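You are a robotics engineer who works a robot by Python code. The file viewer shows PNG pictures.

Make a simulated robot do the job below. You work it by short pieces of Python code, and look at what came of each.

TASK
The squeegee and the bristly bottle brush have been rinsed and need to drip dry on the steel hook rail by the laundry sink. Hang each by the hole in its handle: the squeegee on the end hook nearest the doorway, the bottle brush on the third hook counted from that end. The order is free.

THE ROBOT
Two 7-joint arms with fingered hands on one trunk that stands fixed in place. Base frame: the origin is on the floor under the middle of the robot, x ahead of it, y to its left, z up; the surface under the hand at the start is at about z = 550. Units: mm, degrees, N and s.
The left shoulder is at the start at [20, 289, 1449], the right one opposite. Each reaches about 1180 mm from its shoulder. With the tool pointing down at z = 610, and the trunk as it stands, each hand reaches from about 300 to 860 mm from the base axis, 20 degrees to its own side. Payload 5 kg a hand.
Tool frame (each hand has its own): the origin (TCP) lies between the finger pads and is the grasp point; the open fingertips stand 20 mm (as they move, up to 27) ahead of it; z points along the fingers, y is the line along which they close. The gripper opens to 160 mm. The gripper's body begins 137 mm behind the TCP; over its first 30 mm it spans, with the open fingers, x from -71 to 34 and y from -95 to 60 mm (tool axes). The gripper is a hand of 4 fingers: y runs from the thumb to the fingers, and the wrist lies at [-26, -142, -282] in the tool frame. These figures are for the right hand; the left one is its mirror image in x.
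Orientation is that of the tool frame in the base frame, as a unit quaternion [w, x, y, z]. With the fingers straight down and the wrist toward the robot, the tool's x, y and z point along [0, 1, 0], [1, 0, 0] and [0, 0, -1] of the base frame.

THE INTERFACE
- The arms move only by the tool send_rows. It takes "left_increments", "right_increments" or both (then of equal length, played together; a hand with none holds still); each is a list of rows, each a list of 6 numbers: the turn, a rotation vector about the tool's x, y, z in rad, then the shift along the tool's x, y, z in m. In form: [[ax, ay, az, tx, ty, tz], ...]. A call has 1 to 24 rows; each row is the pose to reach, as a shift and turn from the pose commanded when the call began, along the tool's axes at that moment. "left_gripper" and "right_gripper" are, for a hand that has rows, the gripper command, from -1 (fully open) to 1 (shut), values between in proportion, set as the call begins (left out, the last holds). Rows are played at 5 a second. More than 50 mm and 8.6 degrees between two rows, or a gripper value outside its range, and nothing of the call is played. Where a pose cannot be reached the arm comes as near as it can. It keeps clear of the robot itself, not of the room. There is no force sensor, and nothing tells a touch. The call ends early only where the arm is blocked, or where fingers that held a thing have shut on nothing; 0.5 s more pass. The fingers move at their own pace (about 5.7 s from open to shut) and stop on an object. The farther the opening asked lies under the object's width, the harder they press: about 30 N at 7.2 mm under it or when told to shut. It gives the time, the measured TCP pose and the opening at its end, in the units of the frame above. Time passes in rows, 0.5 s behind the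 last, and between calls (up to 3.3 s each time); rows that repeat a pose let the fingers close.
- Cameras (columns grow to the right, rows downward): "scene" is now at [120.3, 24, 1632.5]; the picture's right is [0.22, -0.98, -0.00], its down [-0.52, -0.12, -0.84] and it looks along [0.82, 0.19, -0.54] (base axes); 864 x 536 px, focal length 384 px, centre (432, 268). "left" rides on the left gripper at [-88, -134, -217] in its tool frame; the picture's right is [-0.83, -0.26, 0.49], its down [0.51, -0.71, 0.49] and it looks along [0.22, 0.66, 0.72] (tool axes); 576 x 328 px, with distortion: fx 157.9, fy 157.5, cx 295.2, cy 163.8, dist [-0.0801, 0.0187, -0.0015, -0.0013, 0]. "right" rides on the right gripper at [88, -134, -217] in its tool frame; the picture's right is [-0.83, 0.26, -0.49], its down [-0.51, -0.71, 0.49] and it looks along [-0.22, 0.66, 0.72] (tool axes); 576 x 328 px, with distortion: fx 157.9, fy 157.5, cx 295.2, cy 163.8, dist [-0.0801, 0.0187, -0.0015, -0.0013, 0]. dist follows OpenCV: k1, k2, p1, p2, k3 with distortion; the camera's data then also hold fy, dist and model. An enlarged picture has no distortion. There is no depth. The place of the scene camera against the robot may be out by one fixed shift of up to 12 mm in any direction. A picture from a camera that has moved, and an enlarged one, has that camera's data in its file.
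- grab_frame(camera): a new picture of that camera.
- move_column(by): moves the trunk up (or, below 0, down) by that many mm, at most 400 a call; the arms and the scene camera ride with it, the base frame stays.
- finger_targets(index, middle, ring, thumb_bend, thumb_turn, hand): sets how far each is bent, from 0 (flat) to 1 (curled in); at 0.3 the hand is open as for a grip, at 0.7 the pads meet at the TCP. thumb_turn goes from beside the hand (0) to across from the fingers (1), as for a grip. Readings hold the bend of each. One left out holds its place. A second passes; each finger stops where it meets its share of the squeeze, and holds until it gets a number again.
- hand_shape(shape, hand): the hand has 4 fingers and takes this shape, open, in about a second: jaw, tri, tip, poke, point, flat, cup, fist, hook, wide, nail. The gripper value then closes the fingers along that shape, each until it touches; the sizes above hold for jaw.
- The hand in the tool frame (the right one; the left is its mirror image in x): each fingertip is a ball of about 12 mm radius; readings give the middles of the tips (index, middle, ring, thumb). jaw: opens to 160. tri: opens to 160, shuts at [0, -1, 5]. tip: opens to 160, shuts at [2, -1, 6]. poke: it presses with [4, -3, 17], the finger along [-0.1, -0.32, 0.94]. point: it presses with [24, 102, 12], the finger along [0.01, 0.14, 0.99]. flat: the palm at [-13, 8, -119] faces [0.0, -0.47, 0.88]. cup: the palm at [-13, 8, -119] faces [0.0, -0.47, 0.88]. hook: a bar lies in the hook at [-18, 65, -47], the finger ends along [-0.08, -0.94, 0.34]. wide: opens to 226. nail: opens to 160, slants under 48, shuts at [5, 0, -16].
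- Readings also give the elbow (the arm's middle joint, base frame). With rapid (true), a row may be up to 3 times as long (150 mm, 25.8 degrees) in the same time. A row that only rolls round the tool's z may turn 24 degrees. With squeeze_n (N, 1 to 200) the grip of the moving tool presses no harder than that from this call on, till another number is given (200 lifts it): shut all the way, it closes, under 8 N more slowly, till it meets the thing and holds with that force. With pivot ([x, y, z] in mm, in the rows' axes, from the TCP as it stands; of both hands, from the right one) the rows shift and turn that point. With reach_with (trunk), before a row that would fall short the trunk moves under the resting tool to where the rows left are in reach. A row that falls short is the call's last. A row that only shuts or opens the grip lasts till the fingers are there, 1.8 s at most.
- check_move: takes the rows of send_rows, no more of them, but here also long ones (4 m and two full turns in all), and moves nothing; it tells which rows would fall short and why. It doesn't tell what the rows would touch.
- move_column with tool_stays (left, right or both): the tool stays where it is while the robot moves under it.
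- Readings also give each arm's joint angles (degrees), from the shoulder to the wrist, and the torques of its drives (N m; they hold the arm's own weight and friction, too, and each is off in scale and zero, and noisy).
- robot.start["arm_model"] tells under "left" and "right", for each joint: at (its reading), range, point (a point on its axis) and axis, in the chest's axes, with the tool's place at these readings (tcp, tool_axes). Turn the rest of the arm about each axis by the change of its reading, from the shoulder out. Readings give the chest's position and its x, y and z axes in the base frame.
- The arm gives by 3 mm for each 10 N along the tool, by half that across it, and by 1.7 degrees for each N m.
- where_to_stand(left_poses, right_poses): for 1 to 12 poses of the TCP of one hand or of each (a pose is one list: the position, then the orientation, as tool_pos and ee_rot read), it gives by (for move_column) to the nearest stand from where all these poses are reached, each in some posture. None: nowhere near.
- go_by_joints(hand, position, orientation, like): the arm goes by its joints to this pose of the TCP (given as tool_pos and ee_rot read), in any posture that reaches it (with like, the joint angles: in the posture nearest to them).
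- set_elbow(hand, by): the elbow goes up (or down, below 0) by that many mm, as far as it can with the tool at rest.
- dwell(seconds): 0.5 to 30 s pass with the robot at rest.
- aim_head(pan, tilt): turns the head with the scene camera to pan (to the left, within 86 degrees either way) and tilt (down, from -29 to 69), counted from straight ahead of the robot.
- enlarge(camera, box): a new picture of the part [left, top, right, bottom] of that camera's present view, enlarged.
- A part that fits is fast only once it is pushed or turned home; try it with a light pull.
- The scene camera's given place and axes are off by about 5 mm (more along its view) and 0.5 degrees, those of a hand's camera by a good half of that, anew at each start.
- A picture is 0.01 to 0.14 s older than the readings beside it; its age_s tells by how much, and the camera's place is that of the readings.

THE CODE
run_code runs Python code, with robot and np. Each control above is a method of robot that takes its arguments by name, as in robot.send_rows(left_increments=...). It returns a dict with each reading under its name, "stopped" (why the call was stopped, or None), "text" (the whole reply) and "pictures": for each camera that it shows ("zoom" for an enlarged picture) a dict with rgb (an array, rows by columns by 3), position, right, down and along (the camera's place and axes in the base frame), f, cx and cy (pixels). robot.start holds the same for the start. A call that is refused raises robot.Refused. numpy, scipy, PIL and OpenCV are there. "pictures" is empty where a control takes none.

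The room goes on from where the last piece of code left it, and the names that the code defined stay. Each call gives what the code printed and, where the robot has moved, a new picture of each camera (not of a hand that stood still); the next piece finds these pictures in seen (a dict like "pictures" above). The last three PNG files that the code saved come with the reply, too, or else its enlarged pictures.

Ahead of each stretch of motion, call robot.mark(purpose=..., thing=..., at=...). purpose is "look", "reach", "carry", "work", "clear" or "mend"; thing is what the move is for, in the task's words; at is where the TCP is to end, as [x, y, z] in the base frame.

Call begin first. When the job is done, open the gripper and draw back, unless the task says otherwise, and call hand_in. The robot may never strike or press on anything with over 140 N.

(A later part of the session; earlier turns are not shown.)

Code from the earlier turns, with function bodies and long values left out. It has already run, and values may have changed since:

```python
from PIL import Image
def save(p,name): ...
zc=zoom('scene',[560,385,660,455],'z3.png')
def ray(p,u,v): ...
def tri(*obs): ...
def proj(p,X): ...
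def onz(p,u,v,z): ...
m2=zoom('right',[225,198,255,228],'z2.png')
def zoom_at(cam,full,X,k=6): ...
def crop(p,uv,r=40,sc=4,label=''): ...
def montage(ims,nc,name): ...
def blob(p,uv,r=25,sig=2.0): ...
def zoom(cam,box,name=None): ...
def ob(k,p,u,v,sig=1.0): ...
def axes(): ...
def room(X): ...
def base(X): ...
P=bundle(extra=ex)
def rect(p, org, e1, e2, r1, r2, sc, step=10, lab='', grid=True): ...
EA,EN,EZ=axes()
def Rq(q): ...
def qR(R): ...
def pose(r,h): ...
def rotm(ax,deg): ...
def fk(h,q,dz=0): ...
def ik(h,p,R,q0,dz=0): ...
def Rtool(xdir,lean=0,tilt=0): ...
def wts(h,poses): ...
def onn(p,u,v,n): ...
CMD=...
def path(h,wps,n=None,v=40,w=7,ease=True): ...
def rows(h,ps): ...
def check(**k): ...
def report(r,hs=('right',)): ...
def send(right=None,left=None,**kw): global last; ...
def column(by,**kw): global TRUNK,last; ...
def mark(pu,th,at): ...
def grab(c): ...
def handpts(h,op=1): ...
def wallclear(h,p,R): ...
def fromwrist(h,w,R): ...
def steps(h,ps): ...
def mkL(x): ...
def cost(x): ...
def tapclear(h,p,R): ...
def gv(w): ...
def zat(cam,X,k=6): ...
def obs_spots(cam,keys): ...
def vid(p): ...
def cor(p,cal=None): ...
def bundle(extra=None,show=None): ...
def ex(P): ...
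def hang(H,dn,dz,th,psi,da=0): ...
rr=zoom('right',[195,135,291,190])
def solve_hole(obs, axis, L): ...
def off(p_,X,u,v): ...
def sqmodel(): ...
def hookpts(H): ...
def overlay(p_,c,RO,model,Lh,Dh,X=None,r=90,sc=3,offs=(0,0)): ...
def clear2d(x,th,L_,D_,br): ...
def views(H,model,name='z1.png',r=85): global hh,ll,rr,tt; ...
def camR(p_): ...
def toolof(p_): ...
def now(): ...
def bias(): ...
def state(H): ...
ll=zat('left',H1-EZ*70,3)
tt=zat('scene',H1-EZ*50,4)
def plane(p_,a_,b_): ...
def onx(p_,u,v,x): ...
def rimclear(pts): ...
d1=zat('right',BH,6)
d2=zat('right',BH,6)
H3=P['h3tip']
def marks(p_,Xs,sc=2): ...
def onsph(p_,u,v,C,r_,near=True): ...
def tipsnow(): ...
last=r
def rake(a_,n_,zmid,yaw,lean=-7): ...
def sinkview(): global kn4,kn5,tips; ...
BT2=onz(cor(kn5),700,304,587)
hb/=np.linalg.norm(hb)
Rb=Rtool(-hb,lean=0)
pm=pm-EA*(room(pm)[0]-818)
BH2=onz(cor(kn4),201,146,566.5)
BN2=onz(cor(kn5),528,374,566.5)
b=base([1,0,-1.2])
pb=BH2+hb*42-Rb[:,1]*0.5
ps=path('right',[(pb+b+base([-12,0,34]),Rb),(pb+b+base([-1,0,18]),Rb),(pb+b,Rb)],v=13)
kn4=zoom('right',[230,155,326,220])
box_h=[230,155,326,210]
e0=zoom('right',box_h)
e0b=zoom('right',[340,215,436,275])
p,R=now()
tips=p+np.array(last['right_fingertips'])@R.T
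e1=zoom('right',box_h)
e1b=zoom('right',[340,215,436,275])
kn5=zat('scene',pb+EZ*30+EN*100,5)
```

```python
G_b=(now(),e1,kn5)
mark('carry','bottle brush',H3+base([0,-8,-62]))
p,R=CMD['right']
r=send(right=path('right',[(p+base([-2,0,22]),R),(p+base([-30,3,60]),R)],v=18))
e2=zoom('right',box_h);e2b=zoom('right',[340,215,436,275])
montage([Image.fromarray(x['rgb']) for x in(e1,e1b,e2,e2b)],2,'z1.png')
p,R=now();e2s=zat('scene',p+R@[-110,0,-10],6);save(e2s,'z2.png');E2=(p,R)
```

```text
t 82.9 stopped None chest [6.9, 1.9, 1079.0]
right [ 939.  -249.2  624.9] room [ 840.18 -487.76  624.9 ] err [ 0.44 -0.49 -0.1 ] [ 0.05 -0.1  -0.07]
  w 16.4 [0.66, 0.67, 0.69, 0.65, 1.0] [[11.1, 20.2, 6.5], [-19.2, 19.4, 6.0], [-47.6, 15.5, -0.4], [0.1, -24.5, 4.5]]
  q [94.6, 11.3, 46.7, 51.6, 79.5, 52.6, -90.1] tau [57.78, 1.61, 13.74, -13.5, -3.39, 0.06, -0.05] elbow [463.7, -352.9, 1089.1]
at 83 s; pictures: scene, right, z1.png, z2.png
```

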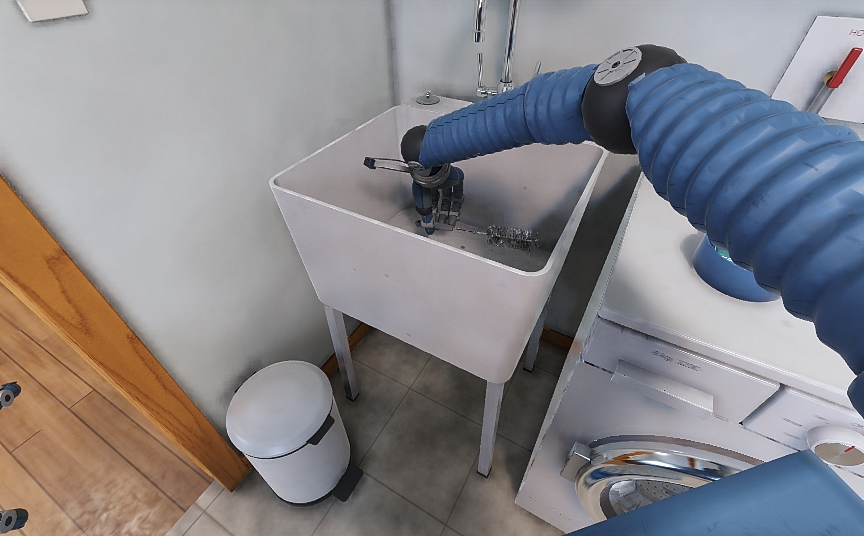

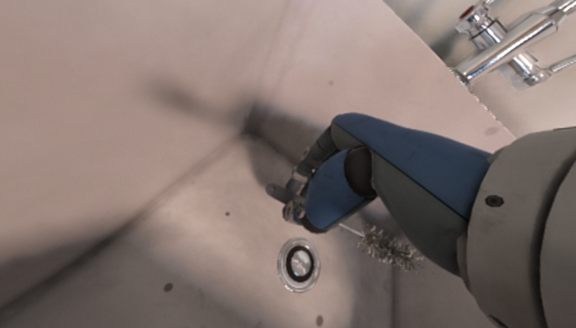

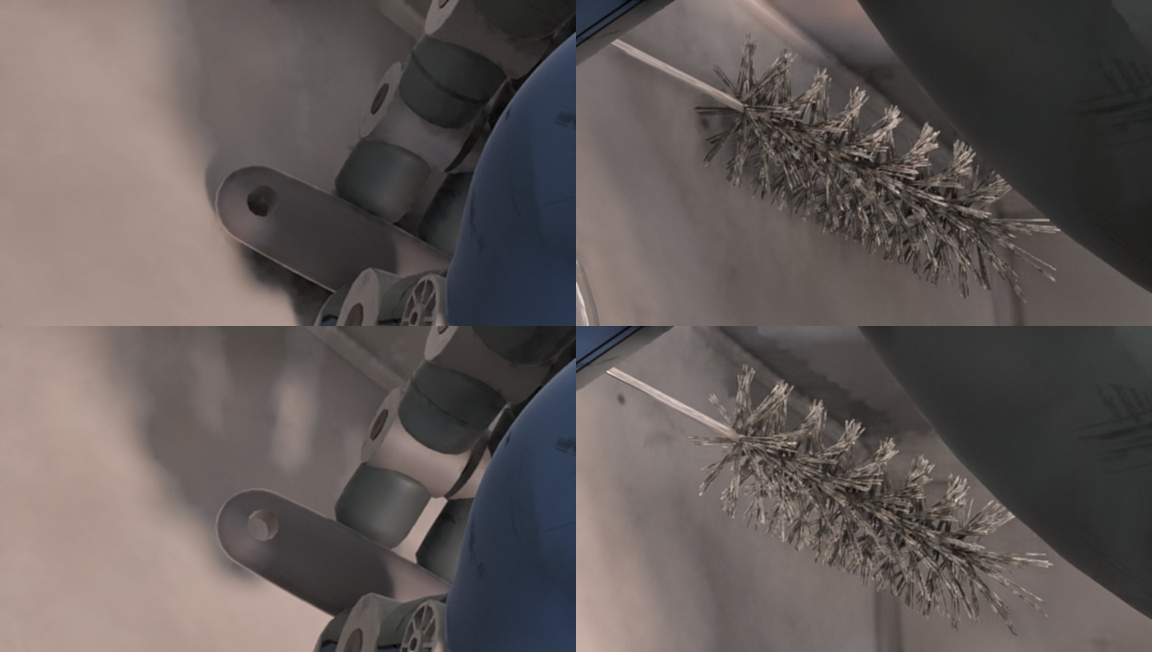

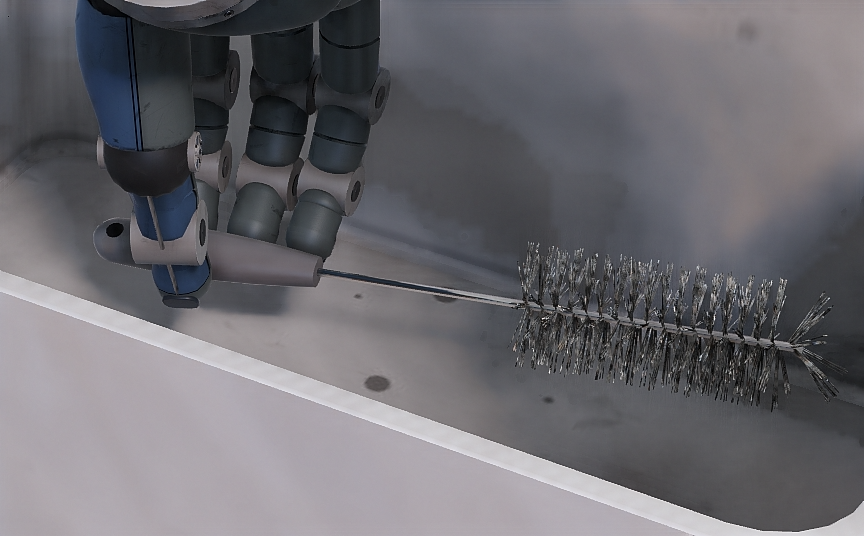

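```python
def enh(im):
    from PIL import ImageOps
    return im
montage([crop(e2,(263,199),r=55,sc=4),crop(e2s,(115,229),r=55,sc=4),crop(e1,(262,201),r=55,sc=4),crop(e2,(263,199),r=22,sc=10),crop(e2s,(115,229),r=22,sc=10),crop(m2,(241,92),r=22,sc=10)],3,'z1.png')
p,R=E2
Xh,e=tri((cor(e2),263,199),(cor(e2s),115,229.5));print('top',R.T@(Xh-p),e)
Xs,e=tri((cor(e2b),161,110),(cor(e2s),522,304));print('bristle start',R.T@(Xs-p),e)
PL=[plane(e2b,(35,46),(161,110)),plane(e2s,(322,272),(795,347))]
for xx in(42,-56,-150,-260):
    A=np.array([x[0] for x in PL]+[R[:,0]]);bb_=np.array([x[1] for x in PL]+[R[:,0]@p+xx]);X=np.linalg.solve(A,bb_);print(R.T@(X-p))
print(np.degrees(np.arccos(abs(PL[0][0]@PL[1][0]))))
for p_ in(m2,d1,d2):
    d=room(P['bhole']-cor(p_)['position']);print(d[:2]/-d[2])
montage([rect(p_,P['bhole'],EN,EA,(-20,20),(20,-20),8,step=5) for p_ in(m2,d1,d2,zc)],4,'z2.png')
```

```text
top [41.5 -1.6  4.9] [0.5 0.5]
bristle start [-151.8   -5.3   -4.7] [0. 0.]
[42.  -4.   8.2]
[-56.   -4.7   1.6]
[-150.    -5.3   -4.8]
[-260.    -6.1  -12.3]
23.80195622414648
[ 0.3 -0.2]
[ 0.7 -0. ]
[ 1. -0.]
at 83 s; pictures: z1.png, z2.png
```

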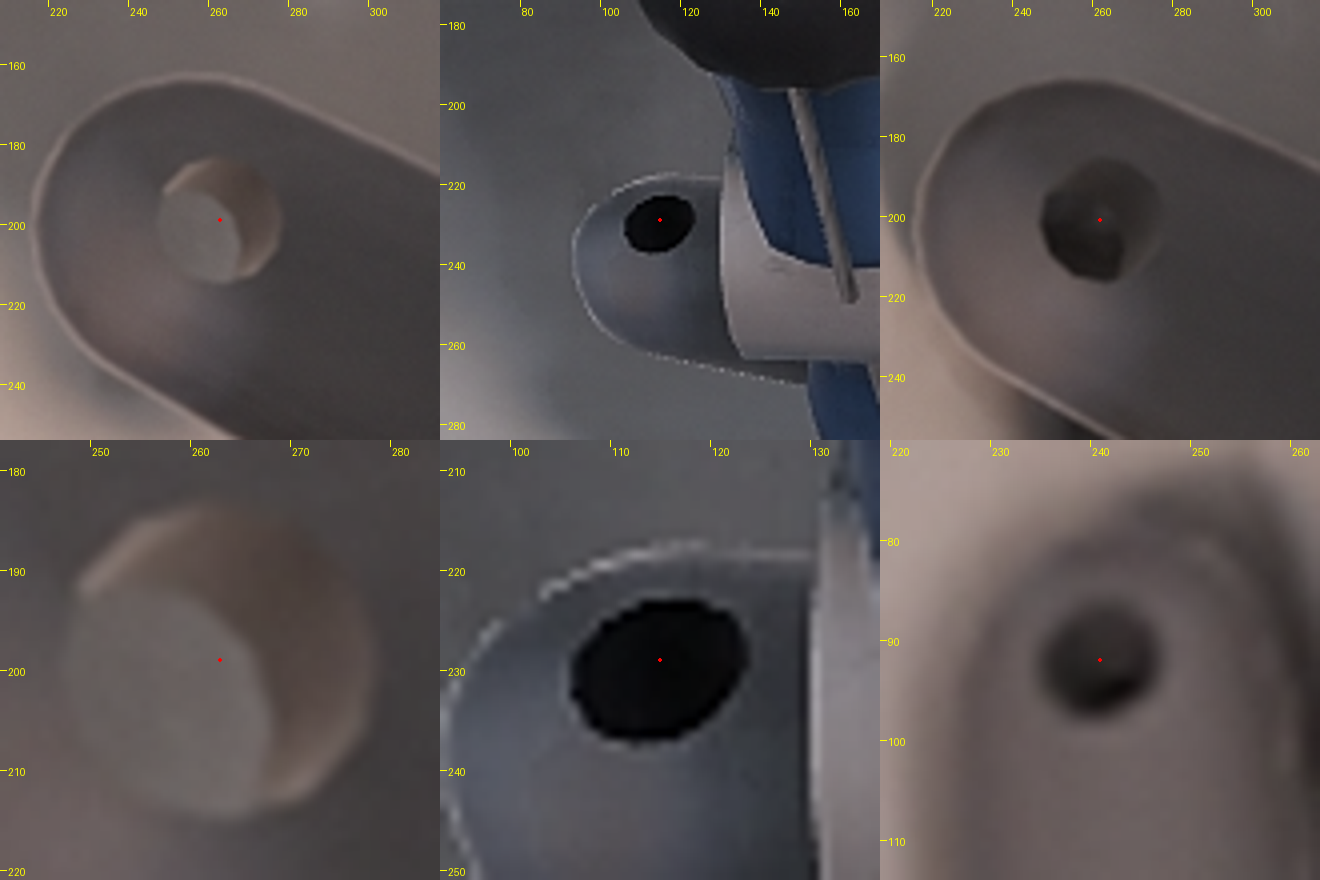

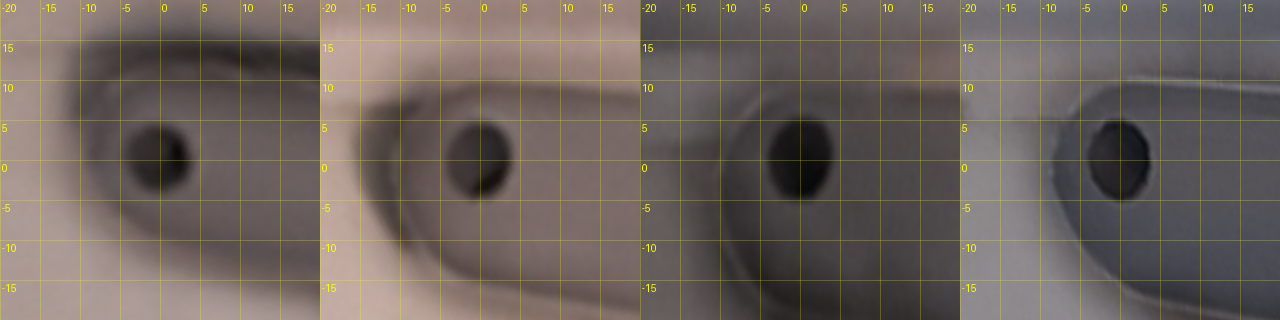

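```python
p,R=E2
top=R.T@(Xh-p);o_,d_=ray(cor(e2),263,199);o_=R.T@(o_-p);d_=R.T@d_;top=o_+d_*((top-o_)@d_)
o2,d2_=ray(cor(e2),253.3,206.6);o2=R.T@(o2-p);d2_=R.T@d2_
for L_ in(13,15,17):
    bq=(o2-top)@d2_;t=-bq+np.sqrt(bq*bq-((o2-top)@(o2-top)-L_*L_));bot=o2+t*d2_;z=(bot-top)/L_
    print(L_,top,bot,np.degrees([np.arcsin(z[0]),np.arctan2(z[1],z[2])]))
print('D',[np.linalg.norm(np.cross(ray(cor(e2),*a_)[1],ray(cor(e2),*b_)[1]))*np.linalg.norm(top-o_) for a_,b_ in(((247.5,199),(278.7,199)),((263,183.5),(263,214.5)))])
(pG,RG),_,_=G_b
print('floor pose: top',RG.T@(BH2-pG),'neck',RG.T@(BN2-pG),'tip',RG.T@(BT2-pG))
Lh=15;Dh=8.2
RTO=rotm([0,0,1],0.8)@rotm([0,1,0],-4.7)@rotm([1,0,0],-19);cTO=top+RTO[:,2]*Lh/2;print(cTO,RTO[:,2]*100,cTO-RTO[:,0]*194)
dn=-EZ*570
pU=base([715,-470,720]);RU=rotm([0,0,1],5)@Rb
for psi in(0,10,20):
    seq=[hang(H3,30,35,5,psi),hang(H3,0,15,5,psi),hang(H3,0,-5,10,psi),hang(H3,-2,-11,30,psi*.8),hang(H3,-8,-16,60,psi*.4),hang(H3,-14,-20,88,0)]
    print(psi);check(right=[(pU,RU)]+[(a_+dn,b_) for a_,b_ in seq])
    q=last['right_joint angles']
    for a_,b_ in seq[1:]:
        q,e=ik('right',a_,b_,q,200);print(q,round(e,1),round(wallclear('right',a_,b_)),'cam',room(a_+b_@[88,-134,-217]),'wrist',room(a_+b_@[-26,-142,-282]))
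```

```text
13 [41.8 -1.9  5.2] [40.9  1.7 17.6] [-3.8 16. ]
15 [41.8 -1.9  5.2] [40.6  2.7 19.4] [-4.6 17.8]
17 [41.8 -1.9  5.2] [40.2  3.7 21.1] [-5.3 19.2]
D [np.float64(8.492465514760744), np.float64(8.4103642875908)]
floor pose: top [41.6 -1.   4.5] neck [-58.6   1.8   4.1] tip [-269.5   -2.2  -17.1]
[41.2  0.6 12.2] [-8.2 32.4 94.2] [-152.1   -2.1   -3.7]
0
every row is in reach
right fingertips at the last pose, as now bent (base frame): [[871.0, 151.0, 823.0], [871.0, 152.0, 793.0], [865.0, 150.0, 764.0], [832.0, 170.0, 812.0]]
[110.   -7.   67.   48.8 102.3  78.3 -79.4] 0.0 20 cam [ 437.1 -711.7 1721.6] wrist [ 449.1 -588.3 1765.6]
[110.1  -2.4  66.1  59.1  98.7  70.8 -71.9] 0.0 44 cam [ 437.1 -688.6 1700.9] wrist [ 449.1 -561.9 1733.9]
[108.3   9.9  65.9  82.8  74.2  52.5 -44.9] 0.0 49 cam [ 437.1 -601.5 1672.1] wrist [ 449.1 -471.1 1659.8]
[ 84.2  21.2  79.5  94.5  15.3  48.3 -13. ] 0.0 23 cam [ 437.1 -501.5 1580.1] wrist [ 449.1 -394.8 1504.3]
[ 66.7  17.3  83.   81.8 -41.1  45.4  27.3] 0.0 -2 cam [ 437.1 -460.3 1457.1] wrist [ 449.1 -401.7 1340. ]
10
every row is in reach
right fingertips at the last pose, as now bent (base frame): [[871.0, 151.0, 823.0], [871.0, 152.0, 793.0], [865.0, 150.0, 764.0], [832.0, 170.0, 812.0]]
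[109.3  -5.5  68.   49.  101.5  75.4 -90. ] 0.0 30 cam [ 433.4 -702.2 1720.8] wrist [ 465.9 -582.8 1765.1]
[109.4  -0.8  66.9  59.2  97.7  67.9 -82.5] 0.0 47 cam [ 433.4 -679.2 1699.2] wrist [ 465.9 -556.4 1732.9]
[106.9  11.5  67.2  82.7  71.8  50.8 -53.2] 0.0 38 cam [ 434.  -595.  1668.3] wrist [ 462.4 -467.1 1657.4]
[ 81.4  22.   82.9  94.2  13.7  47.5 -19.5] 0.0 20 cam [ 435.4 -499.7 1576.9] wrist [ 455.7 -393.5 1502.1]
[ 62.6  17.6  89.1  81.8 -42.4  42.6  22.8] 0.0 -2 cam [ 437.1 -460.3 1457.1] wrist [ 449.1 -401.7 1340. ]
20
every row is in reach
right fingertips at the last pose, as now bent (base frame): [[871.0, 151.0, 823.0], [871.0, 152.0, 793.0], [865.0, 150.0, 764.0], [832.0, 170.0, 812.0]]
[ 108.3   -4.6   69.2   47.9  101.3   72.9 -101.5] 0.0 33 cam [ 431.4 -692.3 1719.9] wrist [ 483.3 -580.2 1764.8]
[108.3   0.3  68.1  58.2  97.4  65.3 -94. ] 0.0 31 cam [ 431.4 -669.4 1697.5] wrist [ 483.3 -553.8 1732.5]
[105.3  12.9  69.1  82.1  70.   49.1 -62.3] 0.0 27 cam [ 432.  -588.1 1664.4] wrist [ 476.3 -464.7 1656. ]
[ 78.2  22.7  87.   93.8  12.5  46.6 -26.7] 0.0 17 cam [ 434.  -497.8 1573.6] wrist [ 462.4 -392.5 1500.2]
[ 57.5  17.3  96.6  81.8 -43.7  39.   16.9] 0.0 -2 cam [ 437.1 -460.3 1457.1] wrist [ 449.1 -401.7 1340. ]
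at 83 s; pictures: scene
```

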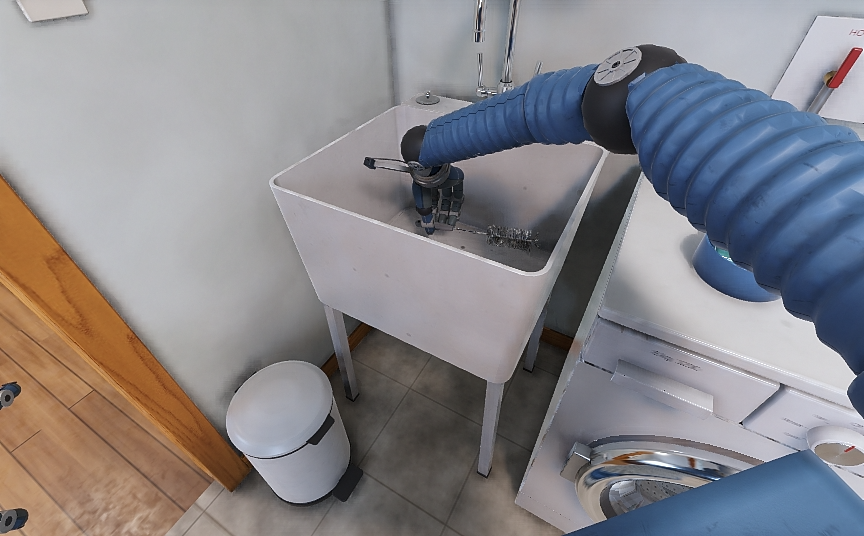

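```python
pU=base([705,-480,735]);RU=Rb@rotm([1,0,0],5)
ps=path('right',[(pU,RU)],v=30)
print([round(tapclear('right',pU+EZ*d,RU)) for d in range(0,600,40)])
r=send(right=ps)
if not r['stopped']:
    column(400);column(170)
    p,R=now()
    e3=zoom('right',box_h);e3b=zoom('right',[340,215,436,275]);e3s=zat('scene',p+R@[-100,0,0],4.5);e3l=zat('left',p+R@[-80,0,0],5);E3=(p,R)
    l3=zat('left',H3,6);t3=zat('scene',H3,6)
    montage([Image.fromarray(x['rgb']) for x in(e3,e3b,e3l,l3)],2,'z1.png');save(e3s,'z2.png')
```

```text
[163, 138, 118, 91, 70, 62, 49, 41, 42, 43, 51, 55, 68, 87, 112]
t 84.9 stopped None chest [6.4, 2.2, 1078.9]
right [ 838.9 -160.1  738.3] room [ 706.4  -479.98  738.3 ] err [ 0.98 -1.    3.3 ] [0.04 0.   0.24]
  w 15.8 [0.66, 0.67, 0.69, 0.65, 1.0] [[10.3, 19.6, 5.8], [-19.2, 19.4, 6.0], [-47.6, 15.5, -0.4], [0.1, -24.5, 4.5]]
  q [108.9, 14.6, 51.0, 75.4, 83.2, 64.2, -81.4] tau [52.08, 1.91, 18.66, -11.58, -3.36, 0.59, -0.08] elbow [442.5, -375.1, 1201.2]
t 90.2 stopped None chest [9.3, 2.8, 1478.2]
left [ 505.4  528.5 1052.9] room [ -16.33 -731.08 1052.9 ] err [-3.82 -0.5   2.45] [0.02 0.13 0.18]
  w 159.9 [0.3, 0.3, 0.3, 0.3, 0.97] [[-11.1, 92.2, 5.2], [19.5, 92.2, 5.9], [48.1, 92.2, 0.0], [-0.1, -93.8, 3.1]]
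  q [134.1, 142.1, 24.1, 127.2, 2.6, 10.3, -138.8] tau [2.48, -17.89, 17.63, 17.7, -0.31, -4.3, 0.64] elbow [-206.0, 575.2, 1217.3]
right [ 839.4 -159.8 1137. ] room [ 706.54 -480.55 1137.  ] err [ 1.48 -0.7   2.  ] [-0.06  0.2   0.35]
  w 15.8 [0.66, 0.67, 0.69, 0.65, 1.0] [[10.3, 19.6, 5.8], [-19.2, 19.4, 6.0], [-47.6, 15.5, -0.4], [0.1, -24.5, 4.5]]
  q [108.9, 14.7, 50.9, 75.6, 83.4, 64.2, -81.4] tau [52.97, 2.39, 18.12, -11.03, -3.27, 0.48, -0.06] elbow [443.0, -377.6, 1598.8]
t 92.9 stopped None chest [10.2, 3.1, 1649.3]
left [ 507.3  528.5 1222.2] room [ -14.99 -732.42 1222.2 ] err [-1.92 -0.5   1.75] [ 0.02 -0.02  0.18]
  w 159.9 [0.3, 0.3, 0.3, 0.3, 0.97] [[-11.1, 92.2, 5.2], [19.5, 92.2, 5.9], [48.1, 92.2, 0.0], [-0.1, -93.8, 3.1]]
  q [133.9, 142.1, 24.1, 127.3, 1.6, 10.2, -137.8] tau [2.29, -18.13, 17.12, 16.27, -0.12, -4.26, 0.54] elbow [-204.4, 576.8, 1391.0]
right [ 838.9 -158.5 1306.8] room [ 705.27 -481.12 1306.8 ] err [0.98 0.6  1.8 ] [-0.06  0.2   0.35]
  w 15.8 [0.66, 0.67, 0.69, 0.65, 1.0] [[10.3, 19.6, 5.8], [-19.2, 19.4, 6.0], [-47.6, 15.5, -0.4], [0.1, -24.5, 4.5]]
  q [108.9, 14.8, 51.1, 75.8, 83.2, 64.4, -81.2] tau [52.94, 1.95, 18.26, -11.15, -3.41, 0.62, -0.02] elbow [443.6, -377.2, 1771.5]
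Traceback (most recent call last):
  File "code60", line 10, in <module>
    montage([Image.fromarray(x['rgb']) for x in(e3,e3b,e3l,l3)],2,'z1.png');save(e3s,'z2.png')
                             ~^^^^^^^
TypeError: 'NoneType' object is not subscriptable
at 93 s; pictures: scene, right, left, 489_zoom.png, 492_zoom.png, 494_zoom.png
```

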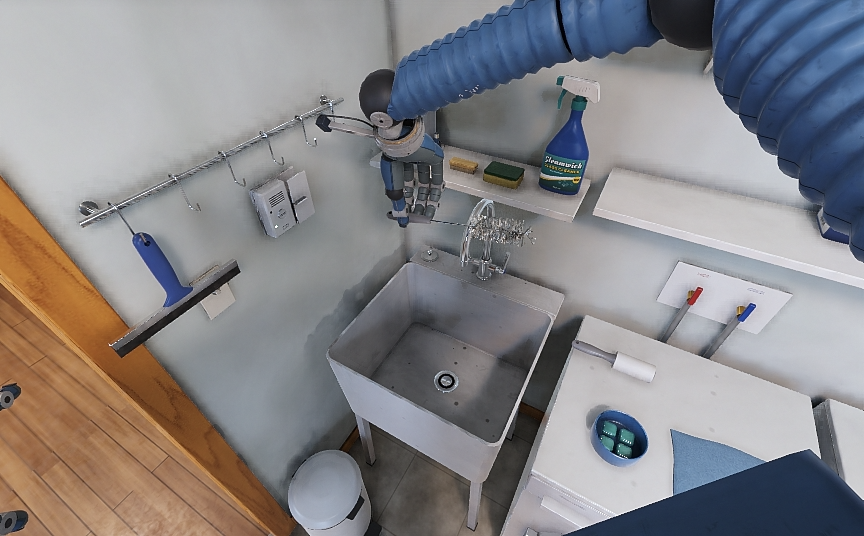

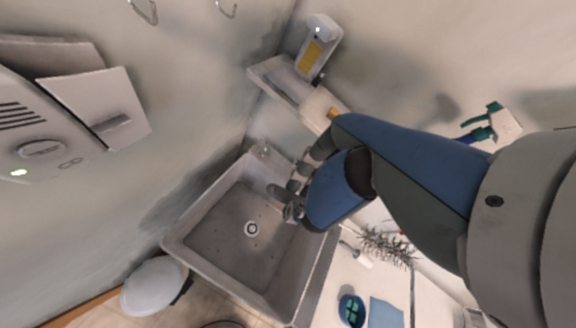

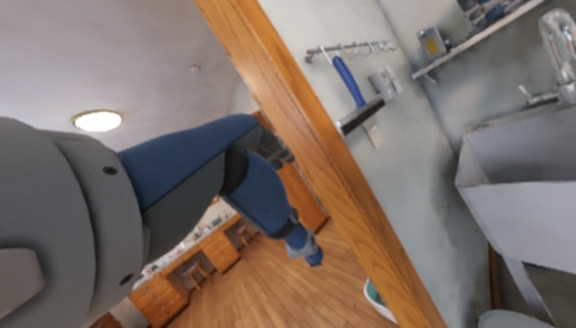

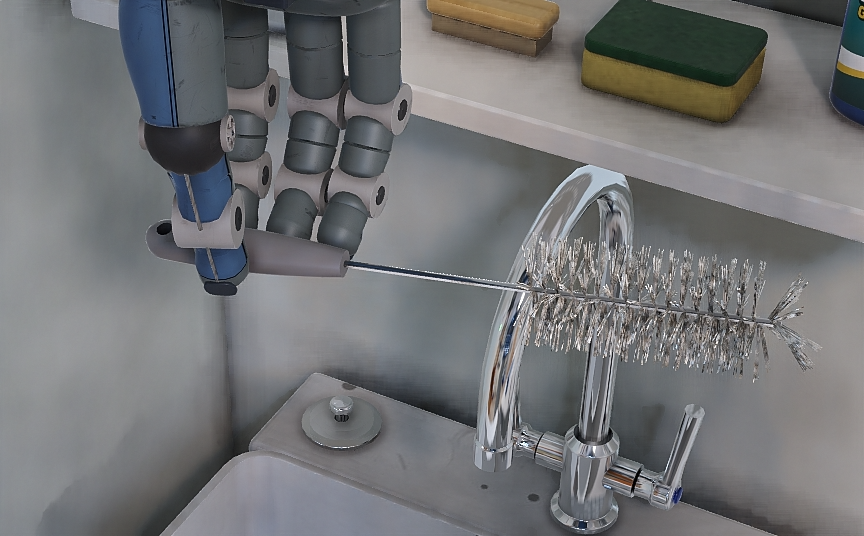

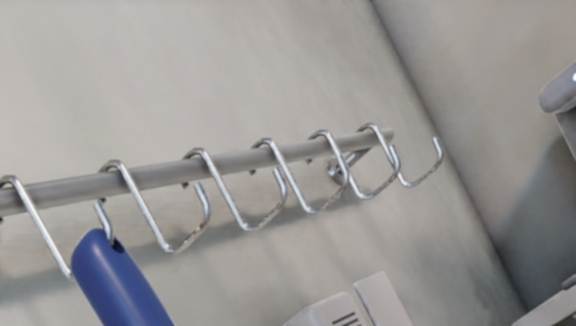

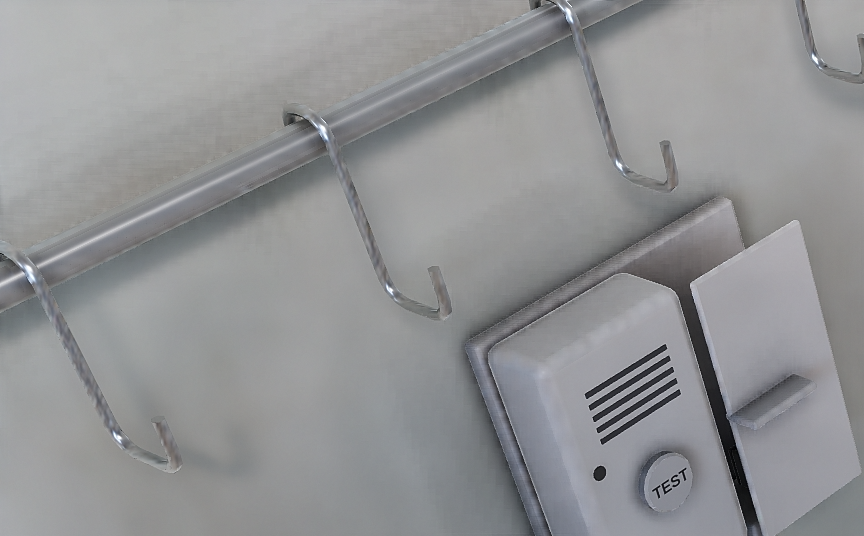

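```python
p,R=E3
Xh,e=tri((cor(e3),263,199),(cor(e3s),164,228.5));print('top',R.T@(Xh-p),e)
b=base([1,-0.5,-1.5])
pre=hang(H3,28,28,4,10);mid=hang(H3,95,-5,3,10,da=70)
ps=path('right',[(mid[0]+b,mid[1]),(pre[0]+b,pre[1])],n=14)
print(steps('right',ps),[round(wallclear('right',*x)) for x in ps])
rc=check(right=ps)
def brmodel():
    pts=[]
    for x in list(np.linspace(-50,0,6))+list(10*np.sin(np.linspace(0.1,np.pi/2,10))):
        k=np.sqrt(max(0,1-(max(x,0)/10)**2))*(1+0.15*min(1,-min(x,0)/45))
        for t in np.linspace(0,2*np.pi,48):
            pts.append([x,10.5*k*np.sign(np.cos(t))*abs(np.cos(t))**.85,7.5*k*np.sign(np.sin(t))*abs(np.sin(t))**.85])
    return np.array(pts)
BR=brmodel()
if rc['text'].startswith('every row'):
    r=send(right=ps)
    views(H3,BR,r=85)
    c,RO=state(H3);top=c-RO[:,2]*Lh/2;bot=c+RO[:,2]*Lh/2
    L=[(rr,H3),(ll,H3),(tt,H3),(rr,top),(ll,bot),(tt,top)]
    montage([crop(p_,proj(cor(p_),X)[0],r=25,sc=8,label=str(proj(cor(p_),X)[0])) for p_,X in L],3,'z2.png')
```

```text
top [42.1 -1.8  6.8] [0.9 0.9]
(np.float64(27.73003253032278), np.float64(2.316088582110765)) [182, 178, 173, 166, 158, 150, 140, 129, 116, 102, 87, 70, 58, 53]
every row is in reach
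right fingertips at the last pose, as now bent (base frame): [[827.0, 98.0, 1468.0], [810.0, 74.0, 1463.0], [791.0, 51.0, 1466.0], [787.0, 111.0, 1481.0]]
t 96.9 stopped None chest [9.8, 7.0, 1648.1]
right [ 807.2   97.9 1477.9] room [ 501.55 -640.   1477.9 ] err [ 0.87 -0.63  4.08] [ 0.15  0.32 -0.09]
  w 15.8 [0.66, 0.67, 0.69, 0.65, 1.0] [[10.3, 19.6, 5.8], [-19.2, 19.4, 6.0], [-47.6, 15.5, -0.4], [0.1, -24.5, 4.5]]
  q [112.4, -1.4, 67.3, 56.0, 102.9, 75.8, -88.1] tau [52.72, 8.45, 17.14, -11.58, -2.59, -0.93, -0.12] elbow [437.6, -247.8, 1807.7]
hole centre [ 1.3 28.  30.6] top [ 1.4 28.5 38.1] bottom [ 1.3 27.5 23.2] pitch 3.9 side -0.3 bias room [-0.3 -0.5 -4.2]
hole centre [ 1.3 28.  30.6] top [ 1.4 28.5 38.1] bottom [ 1.3 27.5 23.2] pitch 3.9 side -0.3 bias room [-0.3 -0.5 -4.2]
at 97 s; pictures: scene, right, z1.png, z2.png
```

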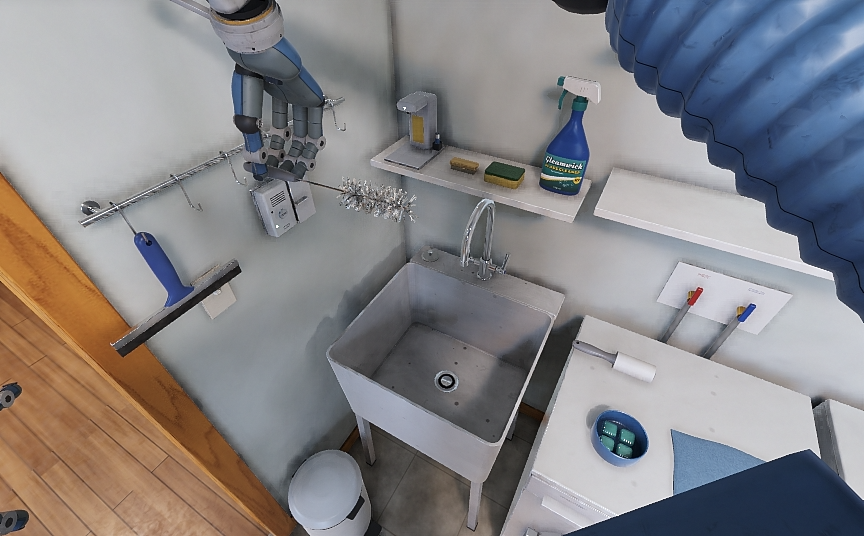

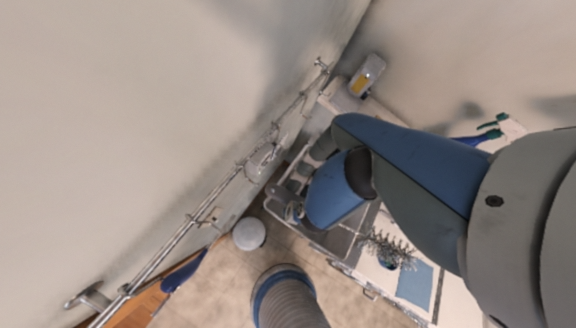

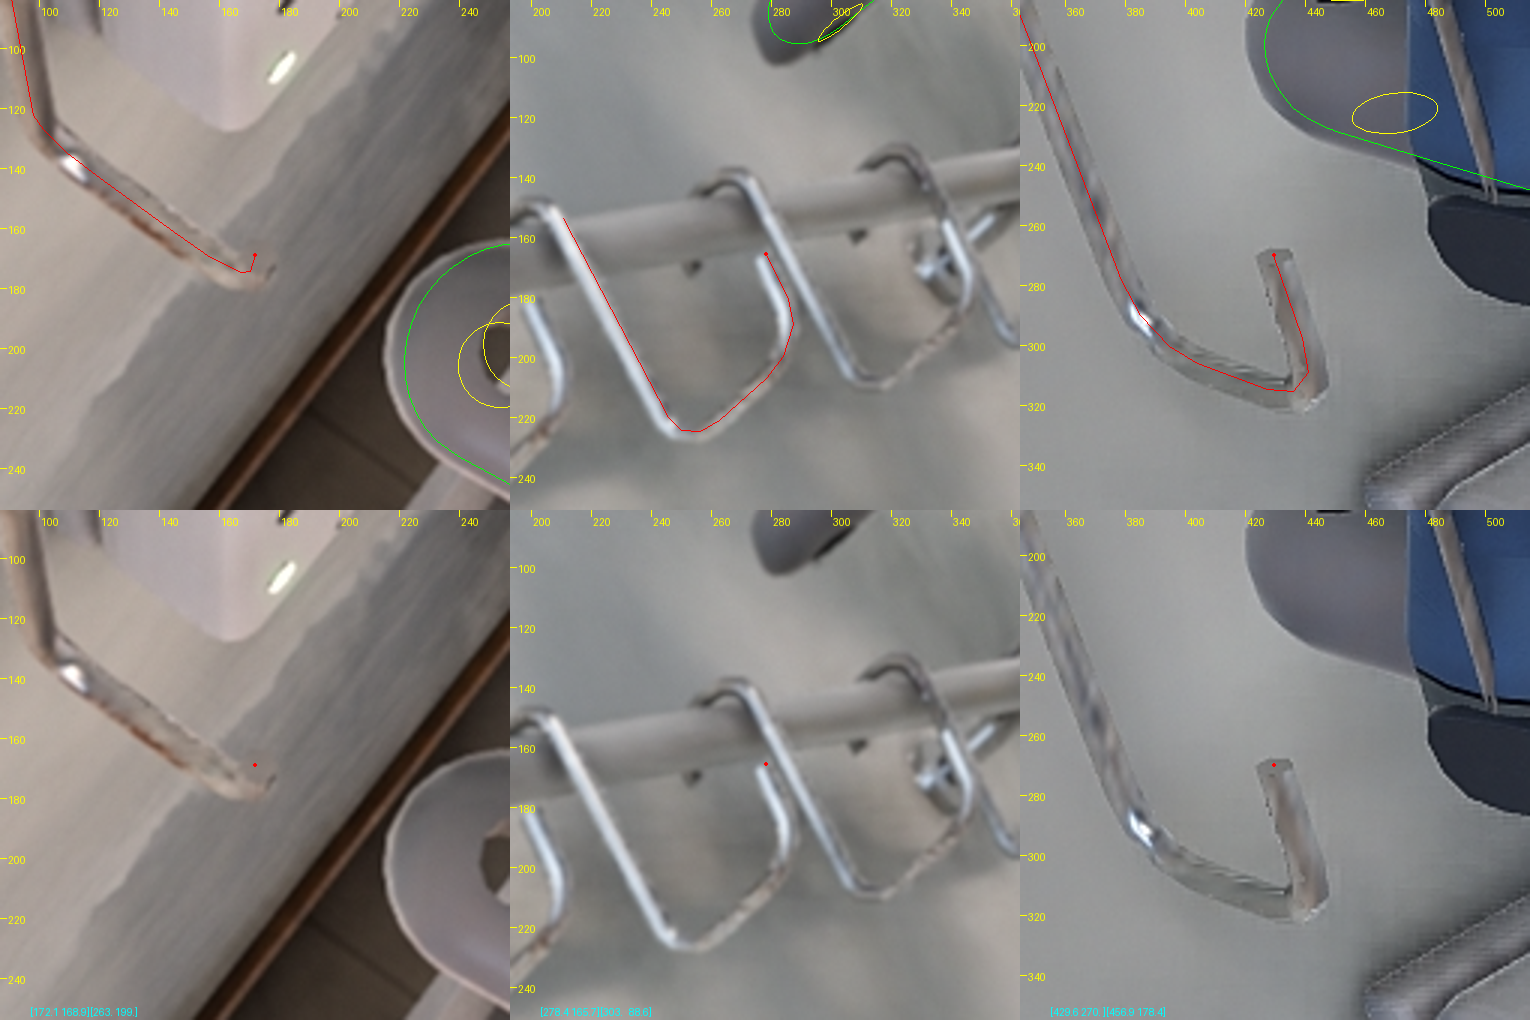

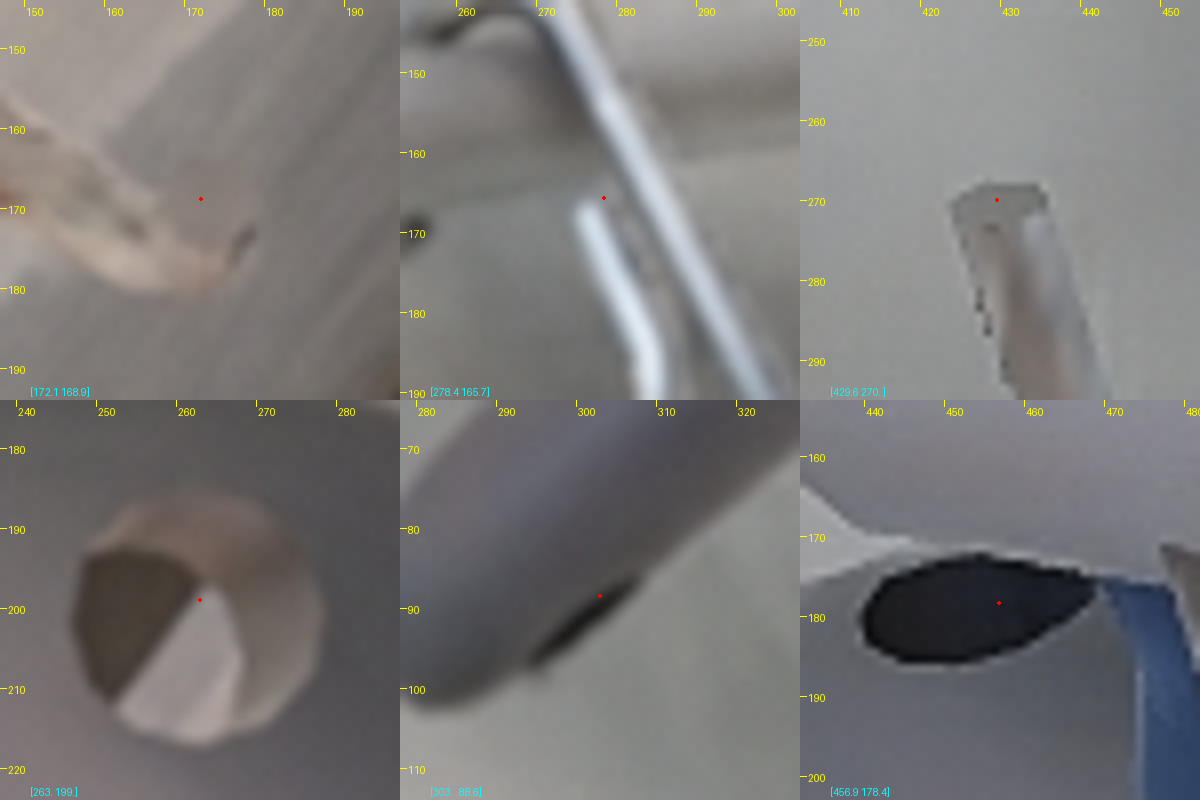

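```python
p,R=now();Lh=15.5;Dh=8.4
o_r=off(rr,H3,173,170.3)
c,e=solve_hole([(rr,262.7,200.8,-1,o_r),(rr,252.8,207.5,1,o_r),(ll,301.2,91.6,1,off(ll,H3,277,166.3)),(tt,454.5,178.5,-1,off(tt,H3,429.7,270.5))],RO[:,2],Lh);print(room(c-H3),e)
cTO=R.T@(c-p);print(cTO)
def brmodel():
    pts=[]
    for x in list(np.linspace(-50,2,6))+list(2+9*np.sin(np.linspace(0.1,np.pi/2,10))):
        k=np.sqrt(max(0,1-(max(x-2,0)/9)**2))*(1+0.15*min(1,-min(x,0)/45))
        for t in np.linspace(0,2*np.pi,48):
            pts.append([x,10.8*k*np.sign(np.cos(t))*abs(np.cos(t))**.85,7.7*k*np.sign(np.sin(t))*abs(np.sin(t))**.85])
    return np.array(pts)
BR=brmodel()
b=0.6*bias()+0.4*base([1,-1,-2.5])
W=[hang(H3,7,21,4,10),hang(H3,0.5,13,4,10)]
r=send(right=path('right',[(p_+b,R_) for p_,R_ in W],v=10))
views(H3,BR,r=70)
def fine(H):
    global c,RO
    c,RO=state(H);top=c-RO[:,2]*Lh/2;bot=c+RO[:,2]*Lh/2
    L=[(rr,H),(ll,H),(tt,H),(rr,top),(ll,bot),(tt,top)]
    montage([crop(p_,proj(cor(p_),X)[0],r=25,sc=8,label=str(proj(cor(p_),X)[0])) for p_,X in L],3,'z2.png')
fine(H3)
```

```text
[ 1.  27.6 30.5] [-0.7 -0.2 -0.1 -0.1 -0.2 -1.1  0.6  0.3]
[41.6  0.4 12.6]
t 98.5 stopped None chest [9.9, 7.0, 1648.1]
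right [ 826.   115.4 1460.7] room [ 502.47 -665.67 1460.7 ] err [ 0.66 -2.7   3.7 ] [ 0.11 -0.08 -0.15]
  w 15.5 [0.67, 0.67, 0.69, 0.65, 1.0] [[10.4, 19.8, 6.1], [-19.2, 19.4, 6.0], [-47.6, 15.5, -0.4], [0.1, -24.5, 4.5]]
  q [109.6, -5.6, 67.0, 48.3, 102.6, 75.6, -91.0] tau [53.58, 8.15, 15.7, -11.35, -2.57, -1.02, -0.15] elbow [440.0, -210.7, 1783.9]
hole centre [ 1.6  1.4 13.9] top [ 1.6  2.  21.6] bottom [1.6 0.9 6.1] pitch 3.9 side -0.0 bias room [-1.3 -1.6 -4.4]
hole centre [ 1.6  1.4 13.9] top [ 1.6  2.  21.6] bottom [1.6 0.9 6.1] pitch 3.9 side -0.0 bias room [-1.3 -1.6 -4.4]
at 99 s; pictures: scene, right, z1.png, z2.png
```

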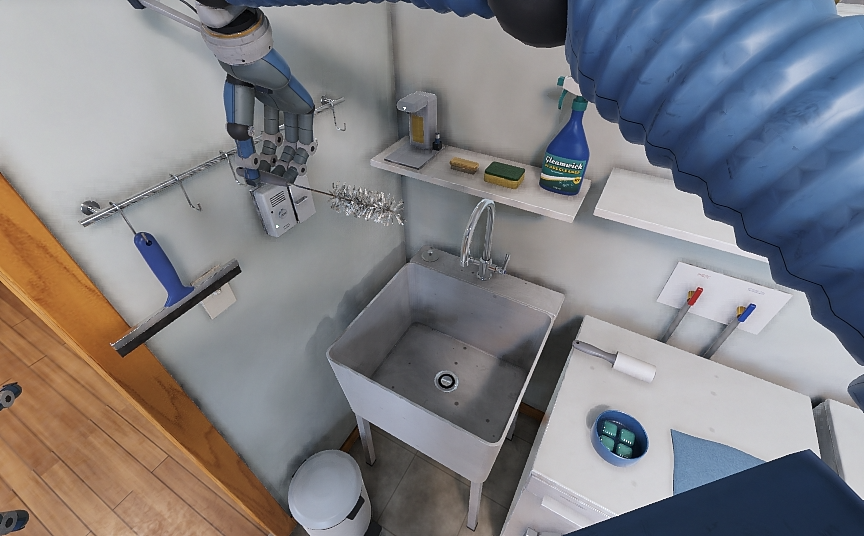

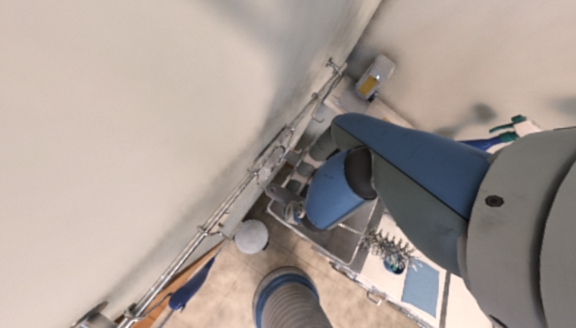

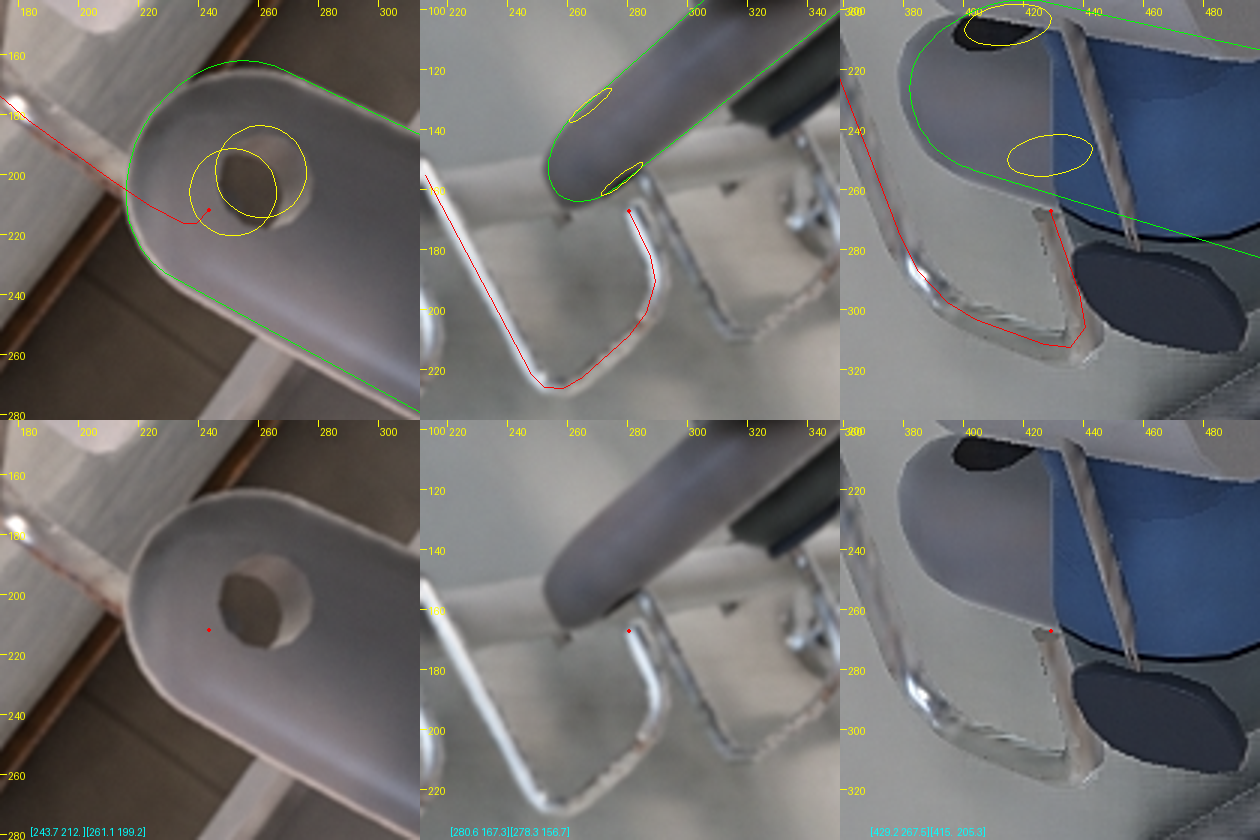

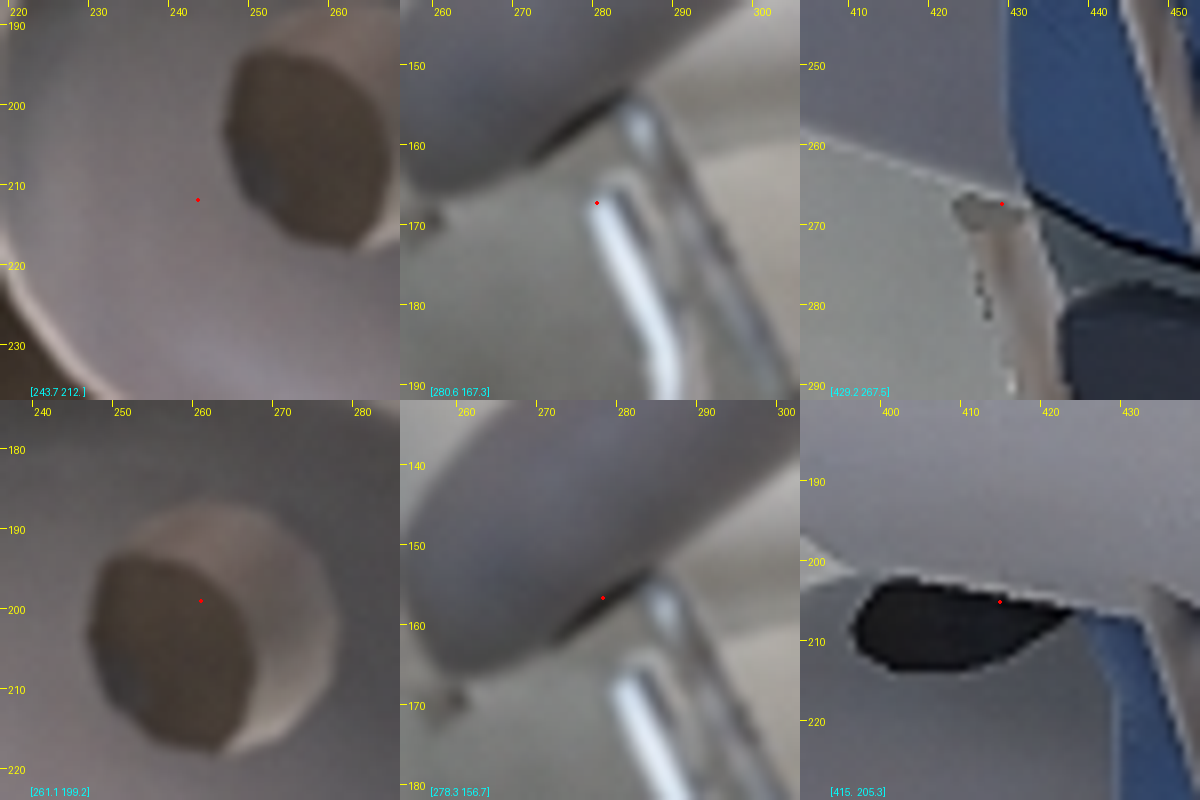

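```python
p,R=now()
o_r=off(rr,H3,247,213)
c,e=solve_hole([(rr,262.8,202.2,-1,o_r),(rr,253,208.3,1,o_r),(ll,278.3,158,1,off(ll,H3,281.8,167)),(tt,411.5,206.2,-1,off(tt,H3,428.8,268))],RO[:,2],Lh);print(room(c-H3),e)
cTO=0.2*cTO+0.8*R.T@(c-p);print(cTO)
b=bias()
W=[hang(H3,0.4,7,4,10),hang(H3,0,-7,10,10)]
r=send(right=path('right',[(p_+b,R_) for p_,R_ in W],v=4,w=3))
views(H3,BR,r=70)
bb=zoom('right',[340,215,436,275])
montage([Image.fromarray(x['rgb']) for x in(e3,e3b,rr,bb)],2,'z2.png')
```

```text
[ 0.9  1.2 13.9] [-0.8 -0.5 -0.2  0.2  0.2 -1.2  0.6  0.2]
[41.9 -0.2 12.7]
t 100.6 stopped None chest [9.9, 6.8, 1648.1]
right [ 826.2  118.5 1434.1] room [ 500.42 -668.   1434.1 ] err [ 0.92 -0.91  2.46] [ 0.01  0.15 -0.08]
  w 15.5 [0.67, 0.67, 0.69, 0.65, 1.0] [[10.4, 19.8, 6.1], [-19.2, 19.4, 6.0], [-47.6, 15.5, -0.4], [0.1, -24.5, 4.5]]
  q [109.8, -0.3, 65.7, 60.1, 98.4, 66.6, -82.2] tau [52.98, 7.09, 19.27, -11.26, -2.63, -1.24, -0.19] elbow [447.1, -253.6, 1787.1]
hole centre [ 1.2 -1.5 -8.8] top [ 1.2 -0.1 -1.1] bottom [  1.2  -2.8 -16.4] pitch 10.0 side -0.1 bias room [-2.4 -0.2 -2.7]
at 101 s; pictures: scene, right, z1.png, z2.png
```

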